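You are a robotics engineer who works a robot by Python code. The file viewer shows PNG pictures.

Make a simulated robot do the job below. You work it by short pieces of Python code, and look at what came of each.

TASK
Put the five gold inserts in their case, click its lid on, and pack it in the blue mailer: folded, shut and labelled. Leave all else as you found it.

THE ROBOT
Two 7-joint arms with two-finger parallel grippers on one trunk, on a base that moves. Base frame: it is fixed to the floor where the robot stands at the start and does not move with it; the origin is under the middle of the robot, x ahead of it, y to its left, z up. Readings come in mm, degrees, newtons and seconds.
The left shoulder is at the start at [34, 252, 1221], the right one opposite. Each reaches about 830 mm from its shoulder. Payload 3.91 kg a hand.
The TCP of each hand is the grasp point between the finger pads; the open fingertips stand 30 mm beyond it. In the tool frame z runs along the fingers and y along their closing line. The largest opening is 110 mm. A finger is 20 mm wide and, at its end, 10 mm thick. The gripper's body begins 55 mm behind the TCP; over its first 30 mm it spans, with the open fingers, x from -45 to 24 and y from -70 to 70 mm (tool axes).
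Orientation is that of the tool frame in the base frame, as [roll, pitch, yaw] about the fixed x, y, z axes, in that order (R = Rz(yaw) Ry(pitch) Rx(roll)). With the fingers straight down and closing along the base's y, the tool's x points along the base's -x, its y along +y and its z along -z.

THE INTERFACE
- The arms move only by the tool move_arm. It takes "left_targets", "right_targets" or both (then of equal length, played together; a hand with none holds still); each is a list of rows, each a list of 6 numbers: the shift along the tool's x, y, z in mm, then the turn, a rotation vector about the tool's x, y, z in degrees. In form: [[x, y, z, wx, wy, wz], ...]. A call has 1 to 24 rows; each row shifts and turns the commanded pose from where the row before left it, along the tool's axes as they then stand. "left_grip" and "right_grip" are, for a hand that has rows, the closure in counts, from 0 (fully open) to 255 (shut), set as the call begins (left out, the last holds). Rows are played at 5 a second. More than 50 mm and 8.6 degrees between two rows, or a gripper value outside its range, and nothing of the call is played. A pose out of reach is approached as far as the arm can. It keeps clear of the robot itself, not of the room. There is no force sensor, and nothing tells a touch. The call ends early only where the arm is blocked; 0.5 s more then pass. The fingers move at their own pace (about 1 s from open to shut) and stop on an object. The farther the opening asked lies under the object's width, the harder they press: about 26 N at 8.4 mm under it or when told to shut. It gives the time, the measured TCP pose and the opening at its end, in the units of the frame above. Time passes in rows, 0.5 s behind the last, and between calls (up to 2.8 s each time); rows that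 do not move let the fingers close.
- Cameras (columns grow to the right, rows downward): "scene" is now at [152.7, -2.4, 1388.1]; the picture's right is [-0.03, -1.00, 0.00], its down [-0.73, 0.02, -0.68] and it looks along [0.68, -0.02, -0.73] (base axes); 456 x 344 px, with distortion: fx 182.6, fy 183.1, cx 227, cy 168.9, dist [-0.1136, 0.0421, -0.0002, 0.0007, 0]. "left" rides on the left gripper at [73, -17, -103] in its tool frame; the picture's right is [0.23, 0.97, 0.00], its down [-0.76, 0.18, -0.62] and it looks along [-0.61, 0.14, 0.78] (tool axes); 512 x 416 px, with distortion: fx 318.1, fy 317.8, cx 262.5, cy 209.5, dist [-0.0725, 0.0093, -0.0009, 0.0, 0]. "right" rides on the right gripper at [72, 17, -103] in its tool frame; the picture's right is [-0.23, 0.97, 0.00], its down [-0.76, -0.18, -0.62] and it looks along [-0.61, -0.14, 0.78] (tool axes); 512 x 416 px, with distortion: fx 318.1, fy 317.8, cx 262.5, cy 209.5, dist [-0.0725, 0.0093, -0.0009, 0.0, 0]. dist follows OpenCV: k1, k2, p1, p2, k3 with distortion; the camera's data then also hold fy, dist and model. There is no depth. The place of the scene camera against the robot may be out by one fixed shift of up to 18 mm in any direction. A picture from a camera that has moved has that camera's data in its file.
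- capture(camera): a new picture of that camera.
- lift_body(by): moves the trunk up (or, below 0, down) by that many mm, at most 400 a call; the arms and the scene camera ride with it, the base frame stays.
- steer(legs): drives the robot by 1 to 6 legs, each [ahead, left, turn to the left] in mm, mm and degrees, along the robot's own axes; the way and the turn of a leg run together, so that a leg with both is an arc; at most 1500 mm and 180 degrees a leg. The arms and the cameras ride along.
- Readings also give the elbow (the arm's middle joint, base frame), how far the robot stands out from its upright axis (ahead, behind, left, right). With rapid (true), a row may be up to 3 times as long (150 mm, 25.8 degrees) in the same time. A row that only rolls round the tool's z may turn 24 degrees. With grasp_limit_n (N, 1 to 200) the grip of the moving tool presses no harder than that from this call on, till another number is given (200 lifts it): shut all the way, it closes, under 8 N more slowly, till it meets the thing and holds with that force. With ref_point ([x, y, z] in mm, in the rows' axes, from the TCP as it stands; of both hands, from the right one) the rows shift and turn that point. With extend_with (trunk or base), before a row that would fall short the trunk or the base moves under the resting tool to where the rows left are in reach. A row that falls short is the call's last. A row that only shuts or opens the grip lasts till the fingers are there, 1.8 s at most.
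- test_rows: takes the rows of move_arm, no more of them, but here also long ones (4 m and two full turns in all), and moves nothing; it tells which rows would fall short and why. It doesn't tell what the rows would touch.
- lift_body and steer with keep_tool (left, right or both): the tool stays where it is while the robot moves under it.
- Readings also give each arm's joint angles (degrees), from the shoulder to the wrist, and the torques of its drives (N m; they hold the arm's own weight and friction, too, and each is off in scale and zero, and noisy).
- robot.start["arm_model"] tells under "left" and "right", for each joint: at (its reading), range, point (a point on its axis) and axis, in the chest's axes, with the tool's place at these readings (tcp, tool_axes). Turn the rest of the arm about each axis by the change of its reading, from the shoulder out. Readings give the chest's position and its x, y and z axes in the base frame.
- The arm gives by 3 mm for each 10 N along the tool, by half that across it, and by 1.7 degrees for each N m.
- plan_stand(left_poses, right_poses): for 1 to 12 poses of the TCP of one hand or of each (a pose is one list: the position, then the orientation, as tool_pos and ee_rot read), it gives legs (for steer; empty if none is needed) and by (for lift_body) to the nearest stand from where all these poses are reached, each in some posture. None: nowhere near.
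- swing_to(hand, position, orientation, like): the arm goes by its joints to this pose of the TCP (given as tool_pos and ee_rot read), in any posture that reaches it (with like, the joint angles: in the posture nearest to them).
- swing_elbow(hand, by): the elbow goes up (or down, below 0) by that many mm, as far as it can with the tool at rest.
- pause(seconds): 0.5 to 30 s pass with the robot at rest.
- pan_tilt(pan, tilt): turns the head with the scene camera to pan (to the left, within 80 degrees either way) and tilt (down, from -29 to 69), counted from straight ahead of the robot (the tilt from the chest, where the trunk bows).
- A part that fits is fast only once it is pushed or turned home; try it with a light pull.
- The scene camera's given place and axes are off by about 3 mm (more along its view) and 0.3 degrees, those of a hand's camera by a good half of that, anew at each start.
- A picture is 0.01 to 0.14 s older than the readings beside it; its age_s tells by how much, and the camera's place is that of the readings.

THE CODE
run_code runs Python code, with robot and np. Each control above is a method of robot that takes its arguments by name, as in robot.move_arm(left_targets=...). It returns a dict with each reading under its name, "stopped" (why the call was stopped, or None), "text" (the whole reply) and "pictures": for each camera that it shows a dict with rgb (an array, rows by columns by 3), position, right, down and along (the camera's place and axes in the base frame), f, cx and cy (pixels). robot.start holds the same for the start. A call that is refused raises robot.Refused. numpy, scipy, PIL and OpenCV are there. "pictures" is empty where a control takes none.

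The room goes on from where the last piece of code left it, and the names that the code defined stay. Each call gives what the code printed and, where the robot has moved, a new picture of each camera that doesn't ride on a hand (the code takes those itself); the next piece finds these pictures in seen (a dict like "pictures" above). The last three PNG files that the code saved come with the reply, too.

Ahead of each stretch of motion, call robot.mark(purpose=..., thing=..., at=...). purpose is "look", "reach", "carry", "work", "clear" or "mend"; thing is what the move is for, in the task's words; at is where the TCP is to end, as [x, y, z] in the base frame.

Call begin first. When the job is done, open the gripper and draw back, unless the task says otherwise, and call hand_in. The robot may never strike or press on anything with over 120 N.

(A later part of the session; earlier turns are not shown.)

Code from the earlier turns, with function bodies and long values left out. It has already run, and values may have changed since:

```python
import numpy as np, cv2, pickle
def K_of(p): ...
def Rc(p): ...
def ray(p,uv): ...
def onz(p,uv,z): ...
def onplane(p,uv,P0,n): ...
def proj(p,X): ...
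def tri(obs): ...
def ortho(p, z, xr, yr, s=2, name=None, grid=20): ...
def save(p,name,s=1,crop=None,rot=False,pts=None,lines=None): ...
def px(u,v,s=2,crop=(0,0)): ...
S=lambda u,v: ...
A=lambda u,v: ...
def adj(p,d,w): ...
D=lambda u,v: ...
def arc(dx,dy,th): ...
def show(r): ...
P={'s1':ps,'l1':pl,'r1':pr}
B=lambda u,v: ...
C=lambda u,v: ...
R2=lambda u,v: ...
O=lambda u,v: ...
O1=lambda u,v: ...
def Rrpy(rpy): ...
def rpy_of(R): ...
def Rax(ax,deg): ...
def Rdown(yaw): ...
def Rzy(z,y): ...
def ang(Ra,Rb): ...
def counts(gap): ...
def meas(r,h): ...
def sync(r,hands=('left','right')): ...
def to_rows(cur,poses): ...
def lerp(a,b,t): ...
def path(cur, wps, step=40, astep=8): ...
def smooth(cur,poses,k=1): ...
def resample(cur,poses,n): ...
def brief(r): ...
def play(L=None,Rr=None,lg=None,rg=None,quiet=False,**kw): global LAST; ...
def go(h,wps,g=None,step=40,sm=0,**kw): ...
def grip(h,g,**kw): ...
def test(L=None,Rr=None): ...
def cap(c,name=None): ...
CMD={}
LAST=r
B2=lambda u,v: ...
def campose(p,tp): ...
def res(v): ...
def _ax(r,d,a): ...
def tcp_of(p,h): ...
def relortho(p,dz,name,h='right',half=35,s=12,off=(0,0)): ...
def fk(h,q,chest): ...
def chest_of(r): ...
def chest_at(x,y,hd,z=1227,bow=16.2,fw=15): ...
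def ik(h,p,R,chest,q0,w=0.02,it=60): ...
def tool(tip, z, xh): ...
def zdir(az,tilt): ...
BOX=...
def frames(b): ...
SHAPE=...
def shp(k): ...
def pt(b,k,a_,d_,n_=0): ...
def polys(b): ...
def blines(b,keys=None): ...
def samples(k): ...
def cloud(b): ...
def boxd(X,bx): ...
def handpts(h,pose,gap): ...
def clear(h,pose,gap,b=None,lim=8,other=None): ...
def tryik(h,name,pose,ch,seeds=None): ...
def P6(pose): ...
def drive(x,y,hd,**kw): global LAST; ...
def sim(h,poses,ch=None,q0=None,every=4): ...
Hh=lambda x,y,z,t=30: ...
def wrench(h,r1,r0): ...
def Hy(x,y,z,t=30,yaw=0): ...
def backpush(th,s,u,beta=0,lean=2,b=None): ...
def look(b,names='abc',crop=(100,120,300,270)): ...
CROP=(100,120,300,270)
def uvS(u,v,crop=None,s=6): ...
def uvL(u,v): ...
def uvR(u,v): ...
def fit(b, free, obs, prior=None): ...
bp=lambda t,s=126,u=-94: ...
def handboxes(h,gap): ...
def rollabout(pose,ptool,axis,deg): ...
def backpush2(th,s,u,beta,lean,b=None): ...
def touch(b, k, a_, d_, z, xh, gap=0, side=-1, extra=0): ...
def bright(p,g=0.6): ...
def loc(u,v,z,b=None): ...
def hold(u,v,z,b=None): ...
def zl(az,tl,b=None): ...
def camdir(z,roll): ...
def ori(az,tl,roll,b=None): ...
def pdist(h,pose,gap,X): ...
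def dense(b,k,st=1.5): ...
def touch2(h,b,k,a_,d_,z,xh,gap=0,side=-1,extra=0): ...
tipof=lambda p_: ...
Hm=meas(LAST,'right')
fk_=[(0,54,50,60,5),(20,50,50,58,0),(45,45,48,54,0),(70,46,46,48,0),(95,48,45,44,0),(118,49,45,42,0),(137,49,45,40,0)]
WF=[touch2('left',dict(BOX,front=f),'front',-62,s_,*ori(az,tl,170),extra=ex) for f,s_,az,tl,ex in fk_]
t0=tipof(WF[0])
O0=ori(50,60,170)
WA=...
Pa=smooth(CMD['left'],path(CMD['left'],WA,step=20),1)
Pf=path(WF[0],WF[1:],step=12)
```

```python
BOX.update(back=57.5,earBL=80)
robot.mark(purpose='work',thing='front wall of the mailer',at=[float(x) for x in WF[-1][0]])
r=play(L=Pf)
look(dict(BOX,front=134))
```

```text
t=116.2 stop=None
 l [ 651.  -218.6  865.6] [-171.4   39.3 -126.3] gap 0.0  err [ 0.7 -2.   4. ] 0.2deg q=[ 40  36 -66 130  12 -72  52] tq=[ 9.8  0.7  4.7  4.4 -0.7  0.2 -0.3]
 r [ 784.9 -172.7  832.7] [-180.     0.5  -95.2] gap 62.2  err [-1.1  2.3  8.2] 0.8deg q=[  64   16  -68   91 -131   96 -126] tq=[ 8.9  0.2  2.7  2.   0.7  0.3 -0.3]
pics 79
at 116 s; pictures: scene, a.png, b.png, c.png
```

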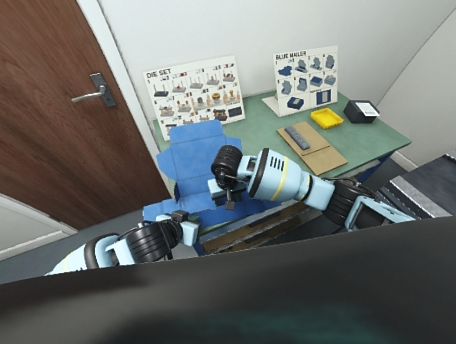

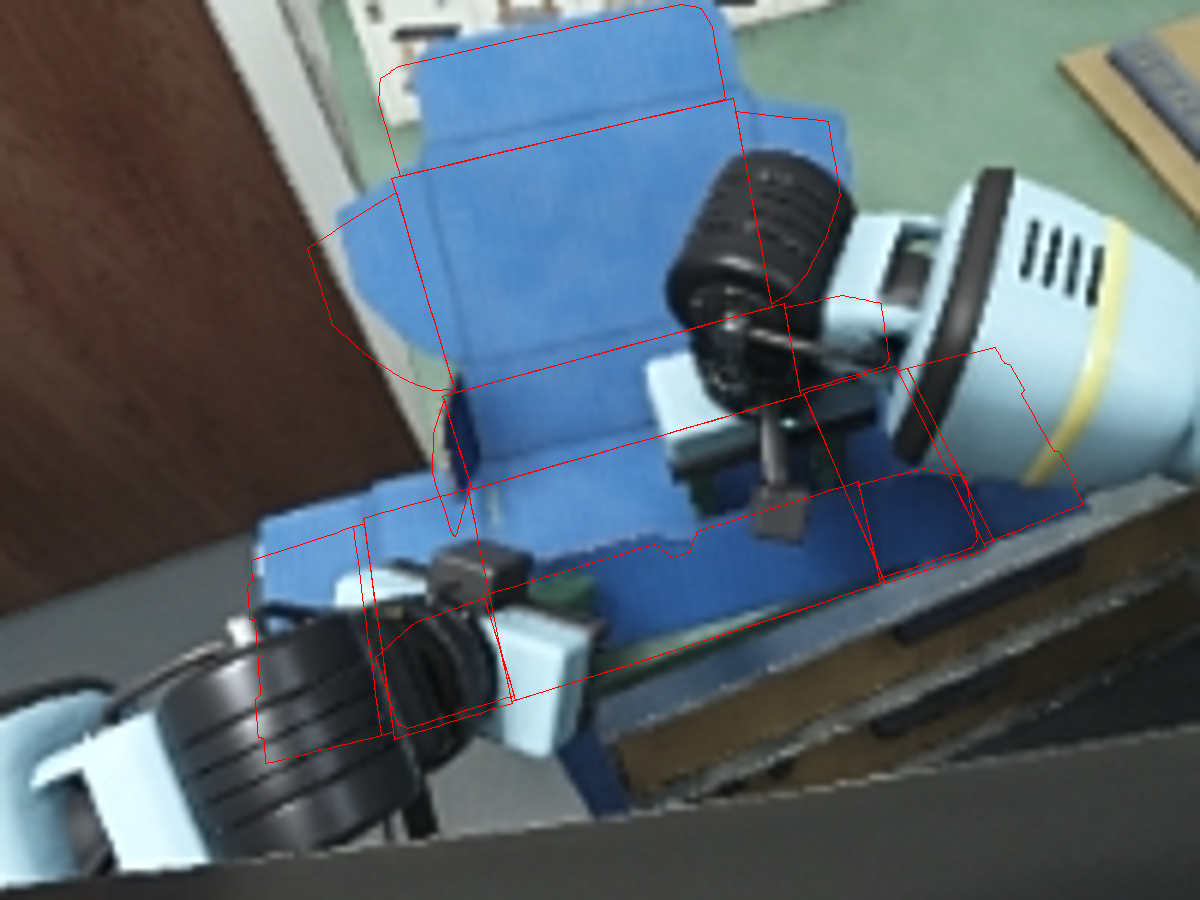

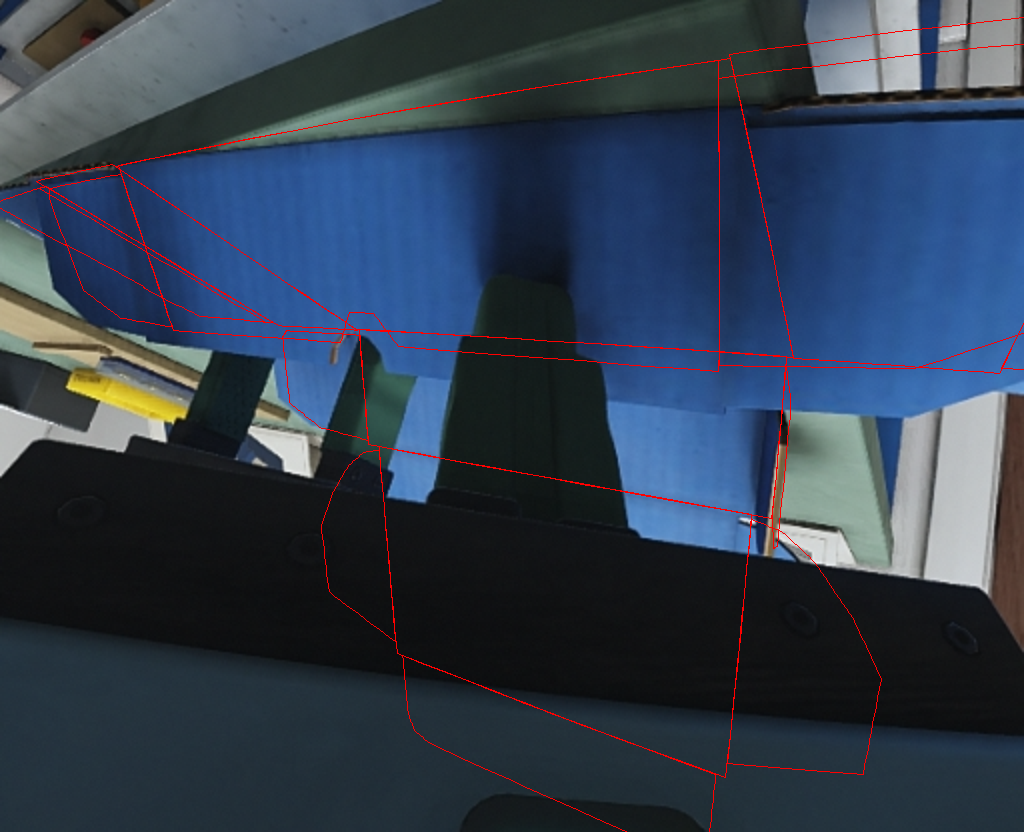

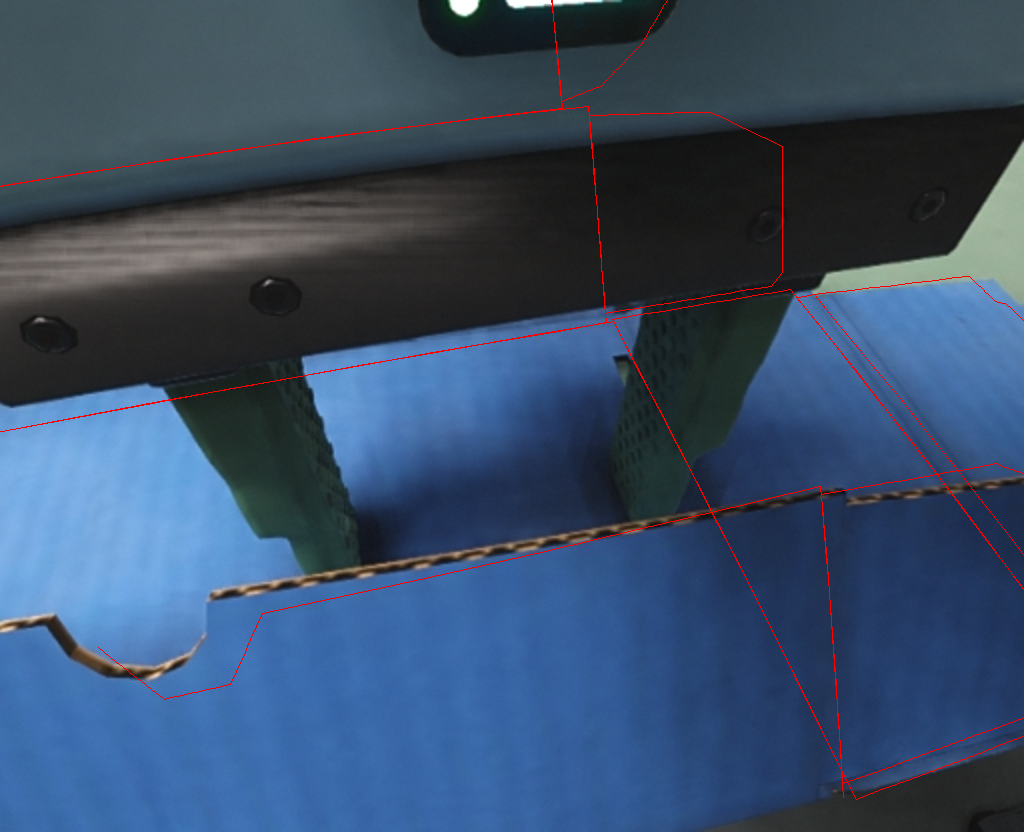

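```python
SHAPE['front']=[(-105.2,0),(105.2,0),(105.2,62),(12,62),(10,56),(4,51),(-4,51),(-10,56),(-12,62),(-105.2,62)]
b=fit(dict(BOX,front=115,yaw=-10),['x','y','yaw','front','back','lid','earBL'],[
('s79','iL',60.5,61.5,uvS(259,521)),('s79','oL',68,63.5,uvS(372,481)),('s79','dustL',104,54,uvS(336,213)),('s79','lid',-97.5,130,uvS(421,156)),('s79','tuck',-89,53,uvS(418,55)),('s79','dustR',104,54,uvS(844,114)),('s79','lid',-97.5,1,uvS(464,358)),('s79','base',-107.5,67,uvS(478,456)),('s79','earBL',7,62,uvS(466,491)),
('r79','front',105.2,62,uvR(846,494)),('r79','front',12,62,uvR(209,596)),('r79','front',-12,62,uvR(52,620)),('r79','base',105.2,-67,uvR(832,792)),('r79','iR',60.5,61.5,uvR(992,281)),
('l79','front',-105.2,62,uvL(725,414)),('l79','earFL',58,38,uvL(908,417)),('l79','front',-105.2,1,uvL(752,108))])
save(P['s79'],'a.png',6,CROP,lines=blines(b)); save(P['l79'],'b.png',2,lines=blines(b))
```

```text
{'x': '730.9±1.3', 'y': '-165.6±1.3', 'yaw': '-8.3±0.2', 'front': '123.6±0.6', 'back': '50.3±1.8', 'lid': '1.8±3.9', 'earBL': '86.1±1.8'} res [0.9 1.4 0.4 2.5 1.9 0.7 2.1 2.6 0.1 0.3 6.4 0.7 5.3 0.9 1.3 2.7 5.7]
at 116 s; pictures: a.png, b.png
```

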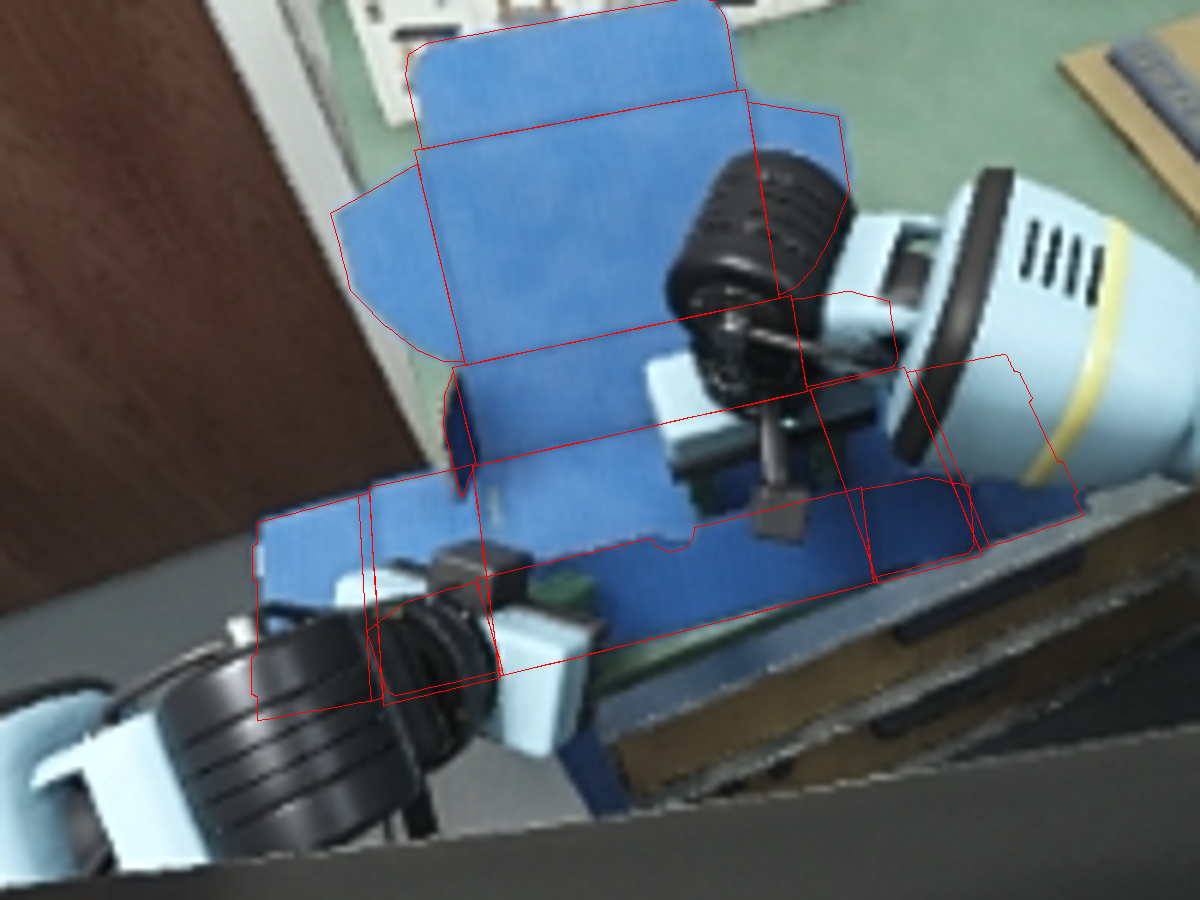

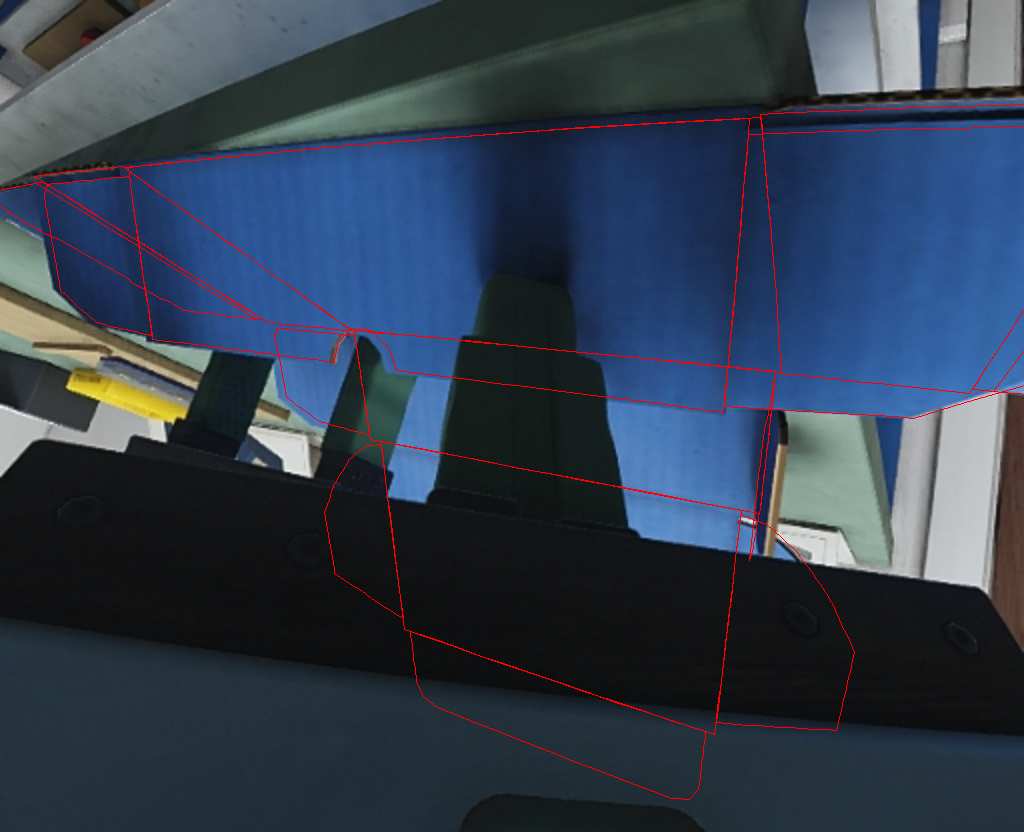

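```python
BOX.update(x=730.9,y=-165.6,yaw=-8.3,back=53,earBL=82,front=124)
W=[touch2('left',dict(BOX,front=f),'front',-58,s_,*ori(48,40,170)) for f,s_ in((133,52),(141,53))]
print([tipof(w) for w in W],tipof(CMD['left']))
Lp=path(CMD['left'],W,step=5); Rr=resample(CMD['right'],[(CMD['right'][0]+[0,0,-3],CMD['right'][1])]*3,len(Lp))
r=play(L=Lp,Rr=Rr)
save(cap('right','r82'),'c.png',2,rot=True,lines=blines(dict(BOX,front=135)))
robot.mark(purpose='clear',thing='front wall of the mailer')
W=[touch2('left',dict(BOX,front=f),'front',a_,s_,*ori(az,46,170),extra=ex) for f,a_,s_,az,ex in((110,-62,48,48,0),(80,-75,44,50,0),(58,-110,40,52,4))]
r=go('left',W,step=18,sm=1)
b=dict(BOX,front=66); L=blines(b); save(cap('scene','s83'),'a.png',6,CROP,lines=L); save(cap('left','l83'),'b.png',2,lines=L); p=cap('right','r83')
```

```text
[array([ 668.3, -192.9,  843.2]), array([ 669.3, -186.3,  838.8])] [ 664.9 -204.1  838.6]
t=117.6 stop=None
 l [ 654.6 -201.6  864.2] [-171.6   39.  -127.2] gap 0.0  err [ 0.2 -3.   2.4] 0.3deg q=[ 42  36 -65 127  15 -70  50] tq=[13.4 -0.2  7.2  3.9 -1.4  0.8 -0.1]
 r [ 784.7 -172.4  832.6] [-180.     0.6  -95.3] gap 62.2  err [-1.3  2.6 11.1] 1.0deg q=[  64   16  -68   90 -131   96 -126] tq=[ 5.9  0.2  1.   0.7  0.7  0.2 -0.3]
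t=119.6 stop=None
 l [ 591.8 -266.   849.2] [-170.    45.1 -122.3] gap 0.0  err [0.2 0.7 2.8] 0.2deg q=[ 26  47 -66 137  -8 -63  61] tq=[ 5.1  2.   2.5  6.3 -0.5  0.5 -0.1]
 r [ 784.7 -172.3  832.6] [-180.     0.5  -95.3] gap 62.2  err [-1.3  2.7 11.1] 0.9deg q=[  64   16  -68   91 -131   96 -126] tq=[ 6.3  0.2  1.2  0.3  0.4  0.  -0.3]
at 120 s; pictures: scene, c.png, a.png, b.png
```

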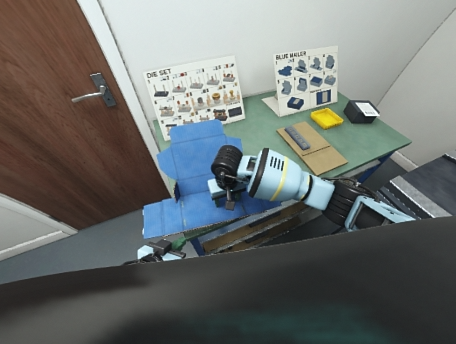

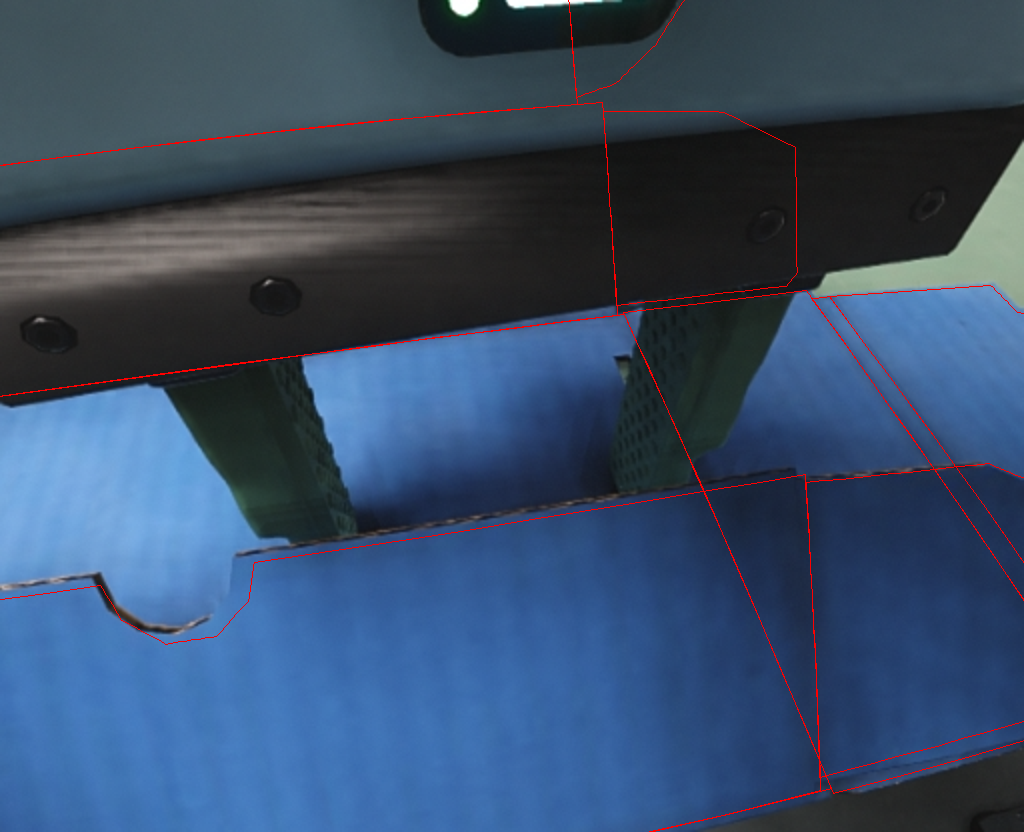

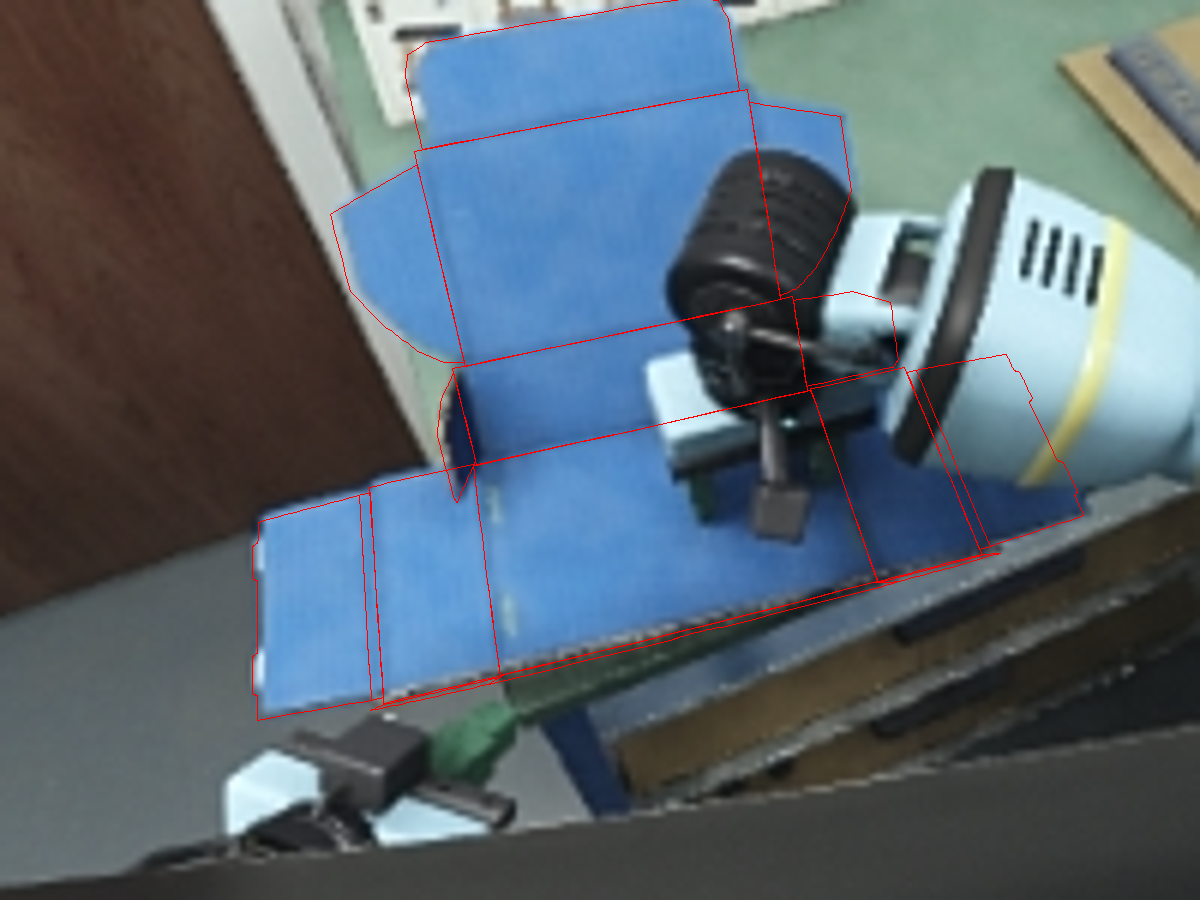

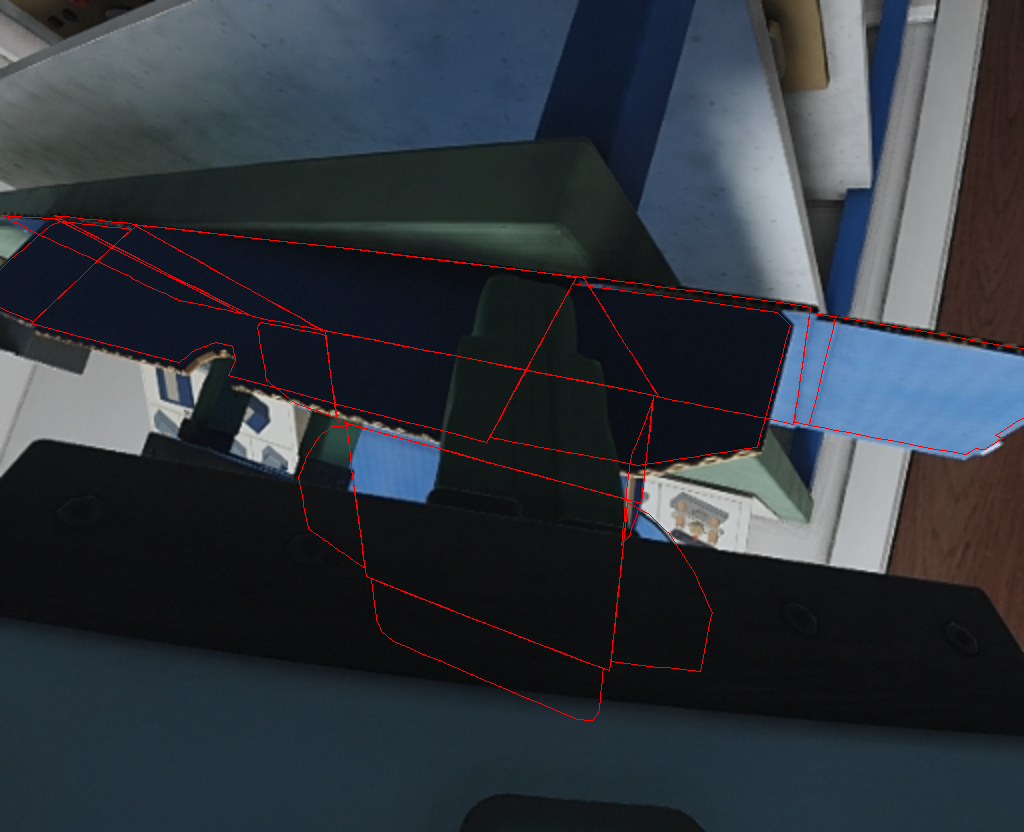

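```python
BOX.update(front=68,y=-164.5,x=731.5)
ek=[(-8,50,46,170,68),(20,48,44,165,70),(50,38,42,150,71),(80,24,40,130,70),(110,8,38,110,67),(140,-8,36,95,64),(165,-20,34,85,63)]
WE=[touch2('left',dict(BOX,earFL=f,front=fr),'earFL',31,45,*ori(az,tl,ro)) for f,az,tl,ro,fr in ek]
Hm=meas(LAST,'right')
for (f,*_,fr),p_ in zip(ek,WE): print(f,tipof(p_),clear('left',p_,0,dict(BOX,earFL=max(f,0),front=fr),12,other=('right',Hm,62)))
Pp=path(CMD['left'],WE,step=13); print(len(Pp)); sim('left',Pp); test(L=Pp[:24])
for p_ in Pp[:4]: print(clear('left',p_,0,BOX,8))
```

```text
-8 [ 571.2 -239.6  822.1] ['earFL:tip+ 8']
20 [ 571.2 -214.9  831.8] ['earFL:tip+ 2']
50 [ 581.8 -195.3  838.9] ['earFL:tip- 1']
80 [ 603.5 -184.   844.6] ['earFL:tip- 1']
110 [ 628.2 -187.   847.4] ['earFL:tip- 1']
140 [ 647.9 -200.1  845.1] ['earFL:tip- 2']
165 [ 658.9 -216.9  838.2] ['front:tip+ 12', 'earFL:tip- 2', 'OTHER:body 29']
17
   0 [ 25  50 -65 137  -7 -60  61] el [ 172 -374  989] 
   4 [ 27  56 -62 137   3 -54  60] el [ 149 -363 1019] 
   8 [ 38  56 -60 131  32 -50  57] el [ 160 -326 1033] 
   12 [ 49  49 -60 120  63 -55  52] el [ 200 -284 1028] 
   16 [ 57  39 -65 111  76 -68  50] el [ 256 -250 1020] 
every row is in reach
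[]
[]
['earFL:tip+ 8']
['earFL:tip+ -0']
at 120 s; pictures: scene
```

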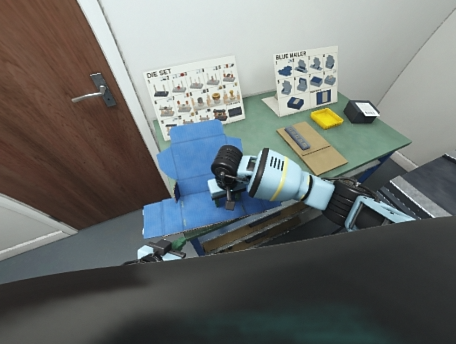

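```python
robot.mark(purpose='work',thing='front left ear of the mailer',at=[float(x) for x in WE[-1][0]])
r=play(L=Pp)
save(cap('left','l86'),'c.png',2,lines=blines(dict(BOX,earFL=163,front=62)))
robot.mark(purpose='clear',thing='front left ear of the mailer')
W=[touch2('left',dict(BOX,earFL=f,front=fr),'earFL',31,45,*ori(az,tl,90),extra=ex) for f,az,tl,fr,ex in[(135,-8,38,63,0),(100,0,44,63,0),(72,3,50,63,8)]]
r=go('left',W,step=16,sm=1)
b=dict(BOX,front=62,earFL=82); L=blines(b); save(cap('scene','s87'),'a.png',6,CROP,lines=L); save(cap('left','l87'),'b.png',2,lines=L)
```

```text
t=124.2 stop=None
 l [ 643.4 -209.1  865. ] [-146.3   -2.5 -113.8] gap 0.0  err [-0.8 -0.1  2. ] 0.5deg q=[ 58  40 -66 111  76 -68  51] tq=[12.6 -0.   5.4  5.2  0.4  0.5 -0.1]
 r [ 784.7 -172.3  832.6] [-180.     0.5  -95.2] gap 62.2  err [-1.3  2.7 11.1] 0.8deg q=[  64   16  -68   91 -131   96 -126] tq=[ 6.2  0.7  1.2  0.4  0.5 -0.1 -0.3]
t=126.1 stop=None
 l [ 565.5 -193.6  865.5] [-130.    -0.1  -95.5] gap 0.0  err [-0.8 -3.4  0.8] 0.2deg q=[ 42  58 -57 117  87 -40  43] tq=[10.8  3.5  6.1  4.8  0.4  0.4 -0. ]
 r [ 784.6 -172.3  832.6] [-180.     0.5  -95.2] gap 62.2  err [-1.4  2.7 11.1] 0.8deg q=[  64   16  -68   90 -131   96 -126] tq=[ 6.6  0.2  1.2  0.3  0.4  0.1 -0.2]
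at 126 s; pictures: scene, c.png, a.png, b.png
```

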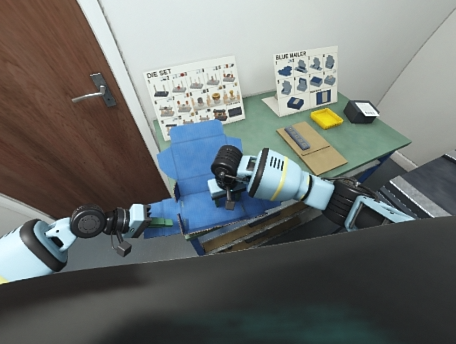

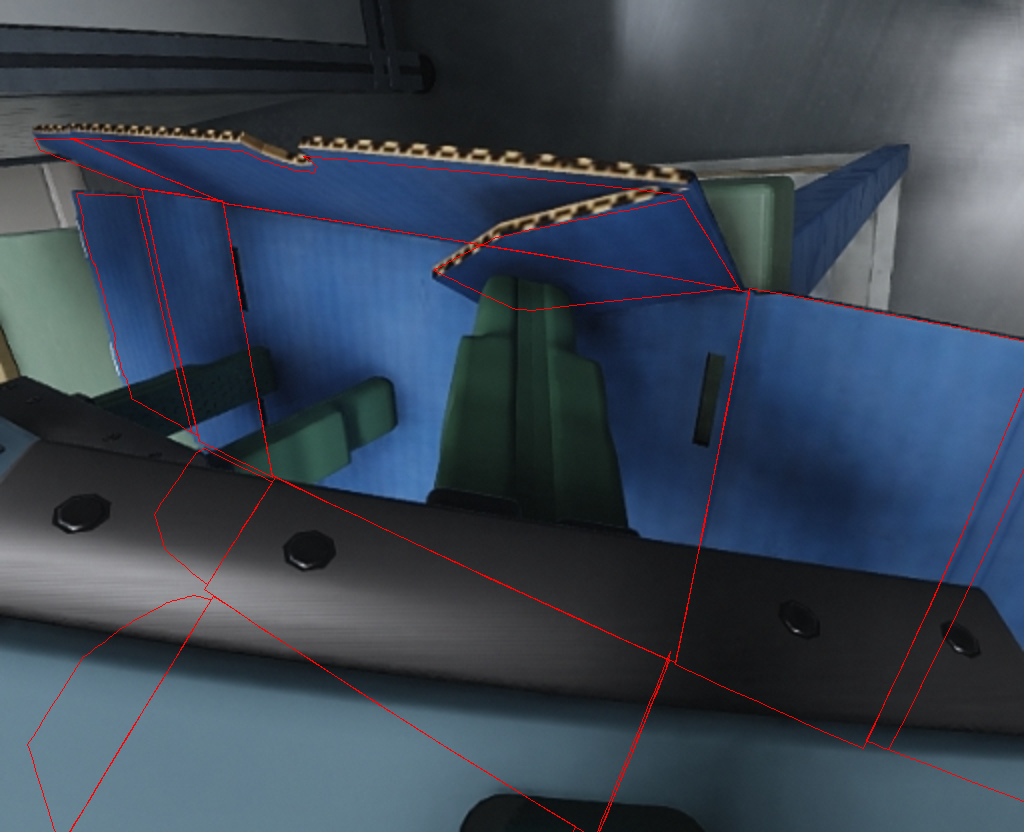

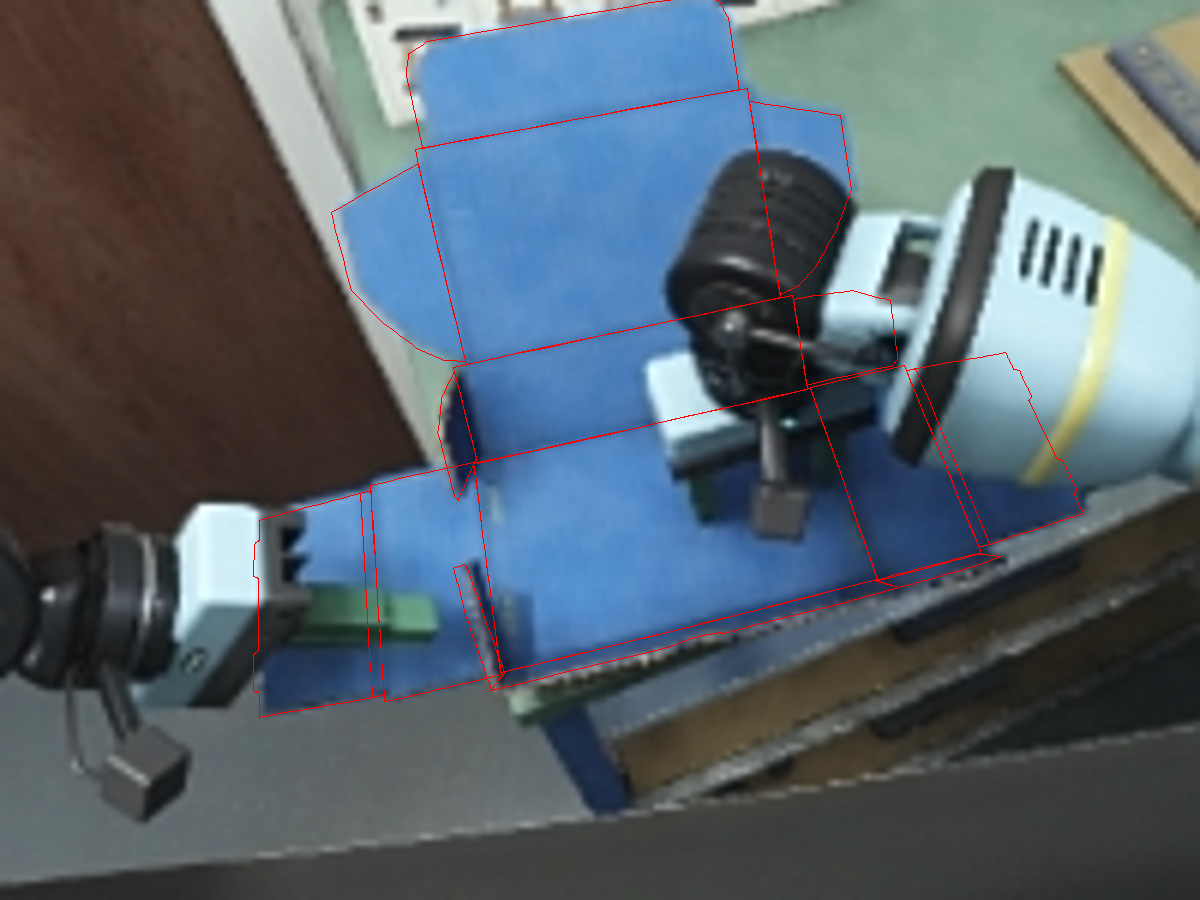

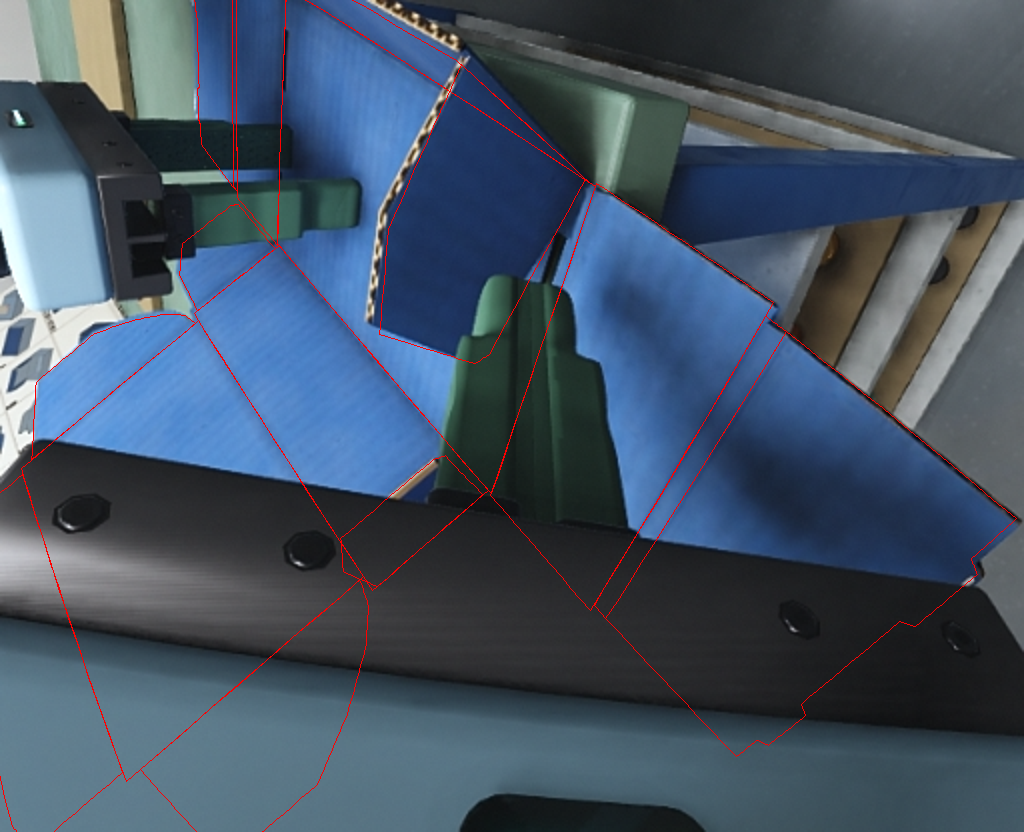

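```python
BOX.update(front=63,earFL=88,back=54,earBL=84)
def sideb(k,o_,t,b=None,s=None):
    s_=t/2 if s is None else s
    return dict(b or BOX,**{'o'+k:o_,'s'+k:s_,'i'+k:t-s_})
def fork(k,bb,d_=22,v=0):
    o,a,d,n=frames(bb)['i'+k]; return tool(o+a*v+d*d_,-d,-a)
F0=fork('L',sideb('L',0,10))
WA=[tool(loc(-225,-4,45),*ori(0,62,90)),tool(loc(-264,0,22),*ori(0,72,90)),tool(loc(-256,0,9),*ori(0,76,90)),F0]
Pa=smooth(CMD['left'],path(CMD['left'],WA,step=20),1)
for p_ in Pa: print(tipof(p_),clear('left',p_,40,BOX,8))
Pk=[fork('L',sideb('L',np.interp(t,[10,112],[0,3]),t)) for t in np.linspace(18,114,13)]
print(clear('left',Pk[-1],4,sideb('L',3,114),12,other=('right',meas(LAST,'right'),62)))
sim('left',Pa+Pk); test(L=resample(CMD['left'],Pa+Pk,24))
```

```text
[ 575.8 -182.9  845.5] []
[ 562.4 -173.5  845.5] []
[ 548.9 -164.1  845.6] []
[ 535.4 -154.8  845.7] []
[ 521.8 -145.4  845.9] []
[ 508.5 -137.5  844. ] []
[ 495.7 -132.8  838.3] []
[ 483.  -129.6  830.6] []
[ 475.5 -127.5  821.6] []
[ 480.9 -127.9  812.9] []
[ 497.  -130.3  808.5] []
[ 515.7 -133.   806.9] []
[ 534.4 -135.8  805.4] []
['iL:fing+ 2', 'OTHER:wrist 8']
   0 [ 40  59 -55 114  94 -40  35] el [ 147 -321 1054] 
   4 [ 31  59 -40 101 118 -51   7] el [ 140 -343 1045] 
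   8 [ 22  48 -23  82 125 -70 -11] el [ 169 -370  994] 
   12 [ 22  34 -16  77 118 -75 -12] el [ 230 -382  944] 
   16 [ 28  46 -28 103  87 -65  26] el [ 185 -351  991] 
   20 [ 50  43 -51 111  60 -86  59] el [ 226 -273 1017] 
   24 [  76   28  -84  101   59 -106   79] el [ 331 -191 1068] 
   25 [  82   23  -93   96   62 -108   82] el [ 366 -178 1087] 
every row is in reach
at 126 s; pictures: scene
```

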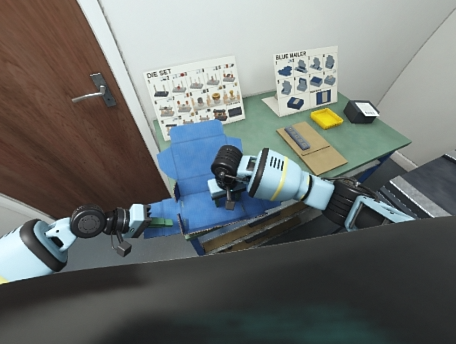

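```python
robot.mark(purpose='reach',thing='left side flap of the mailer',at=[float(x) for x in F0[0]])
r=play(L=Pa,lg=40)
L=blines(BOX); save(cap('scene','s89'),'a.png',6,(70,120,270,270),lines=L); save(cap('left','l89'),'b.png',2,lines=L)
Pk=[fork('L',sideb('L',0,t)) for t in np.linspace(18,106,12)]
print(clear('left',Pk[-1],4,sideb('L',0,106),12,other=('right',meas(LAST,'right'),62)))
```

```text
t=129.2 stop=None
 l [ 505.  -131.3  813.8] [-100.4    0.3  -98.3] gap 40.0  err [-0.2  0.2  3.2] 0.5deg q=[ 29  45 -38  78 137 -64 -21] tq=[10.2  7.5  4.6  4.2  0.7 -0.3 -0.1]
 r [ 784.6 -172.4  832.6] [179.9   0.4 -95. ] gap 62.2  err [-1.4  2.6 11.1] 0.6deg q=[  64   16  -68   91 -131   96 -126] tq=[ 6.1  0.8  1.3  0.4  0.5 -0.1 -0.3]
['iL:fing- 2']
at 129 s; pictures: scene, a.png, b.png
```

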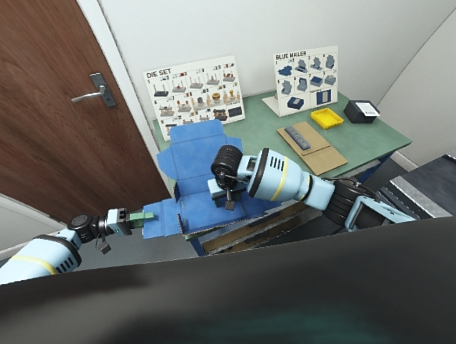

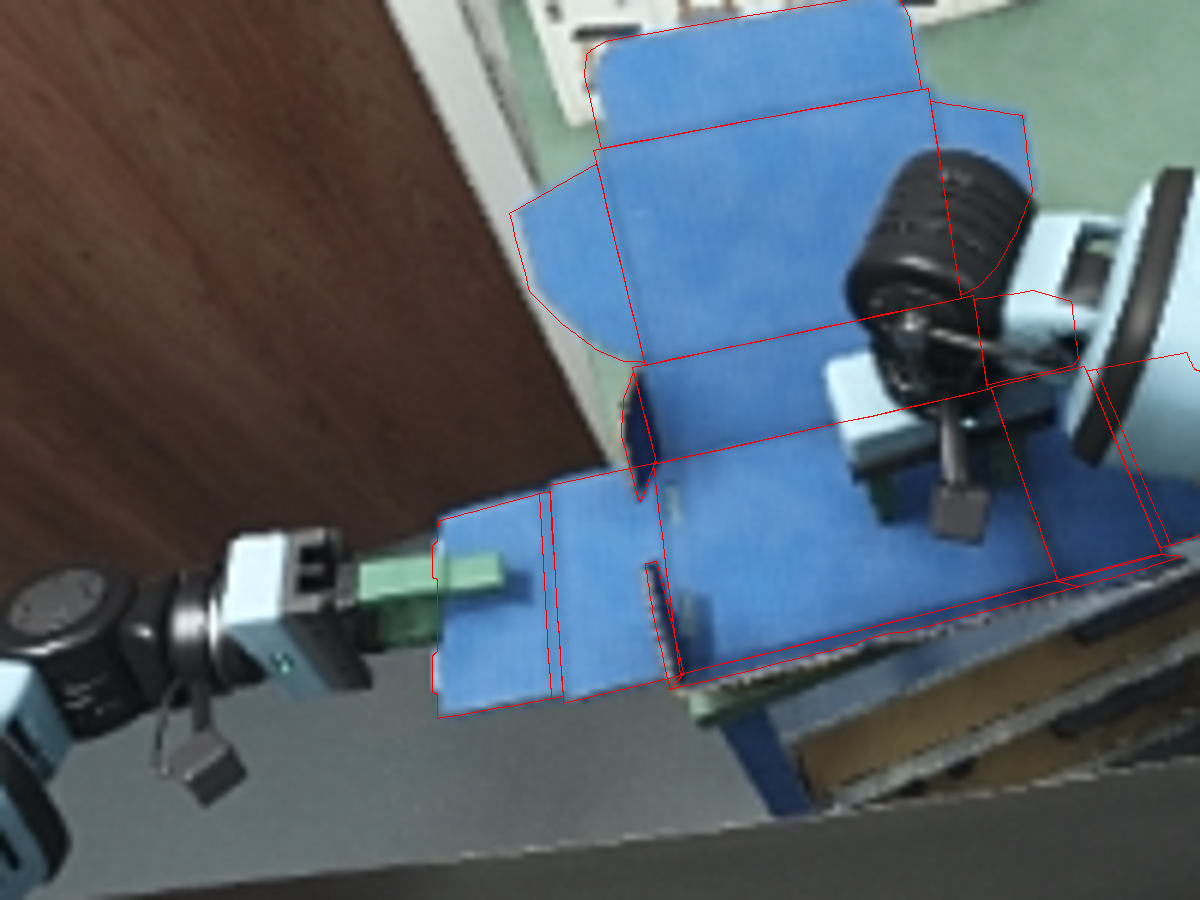

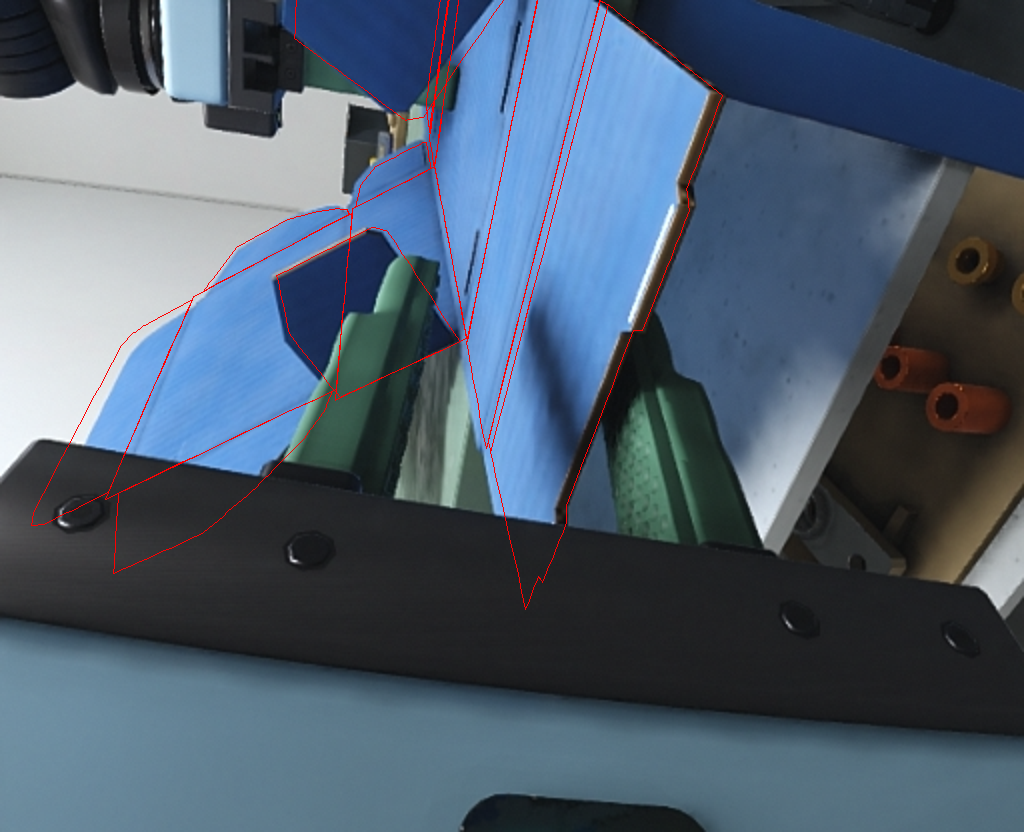

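```python
CMD['left']=(CMD['left'][0]+[0,0,2.5],CMD['left'][1])
robot.mark(purpose='work',thing='left side flap of the mailer',at=[float(x) for x in Pk[-1][0]])
r=play(L=[F0,F0]+Pk,lg=4)
b=sideb('L',0,106); L=blines(b); save(cap('scene','s91'),'a.png',6,(70,120,270,270),lines=L); save(cap('left','l91'),'b.png',2,lines=L)
```

```text
t=132.7 stop=None
 l [ 569.2 -140.3  856.1] [163.5   0.4 -98.2] gap 5.2  err [-3.4  1.  -0.1] 0.6deg q=[  74   30  -81  103   57 -104   77] tq=[16.5 -4.3  6.2  4.2 -0.1  1.  -0.1]
 r [ 784.6 -172.4  832.6] [179.9   0.4 -95. ] gap 61.9  err [-1.4  2.6 11.1] 0.6deg q=[  64   16  -68   91 -131   96 -126] tq=[ 6.1  0.1  1.4  0.3  0.5 -0.2 -0.2]
at 133 s; pictures: scene, a.png, b.png
```

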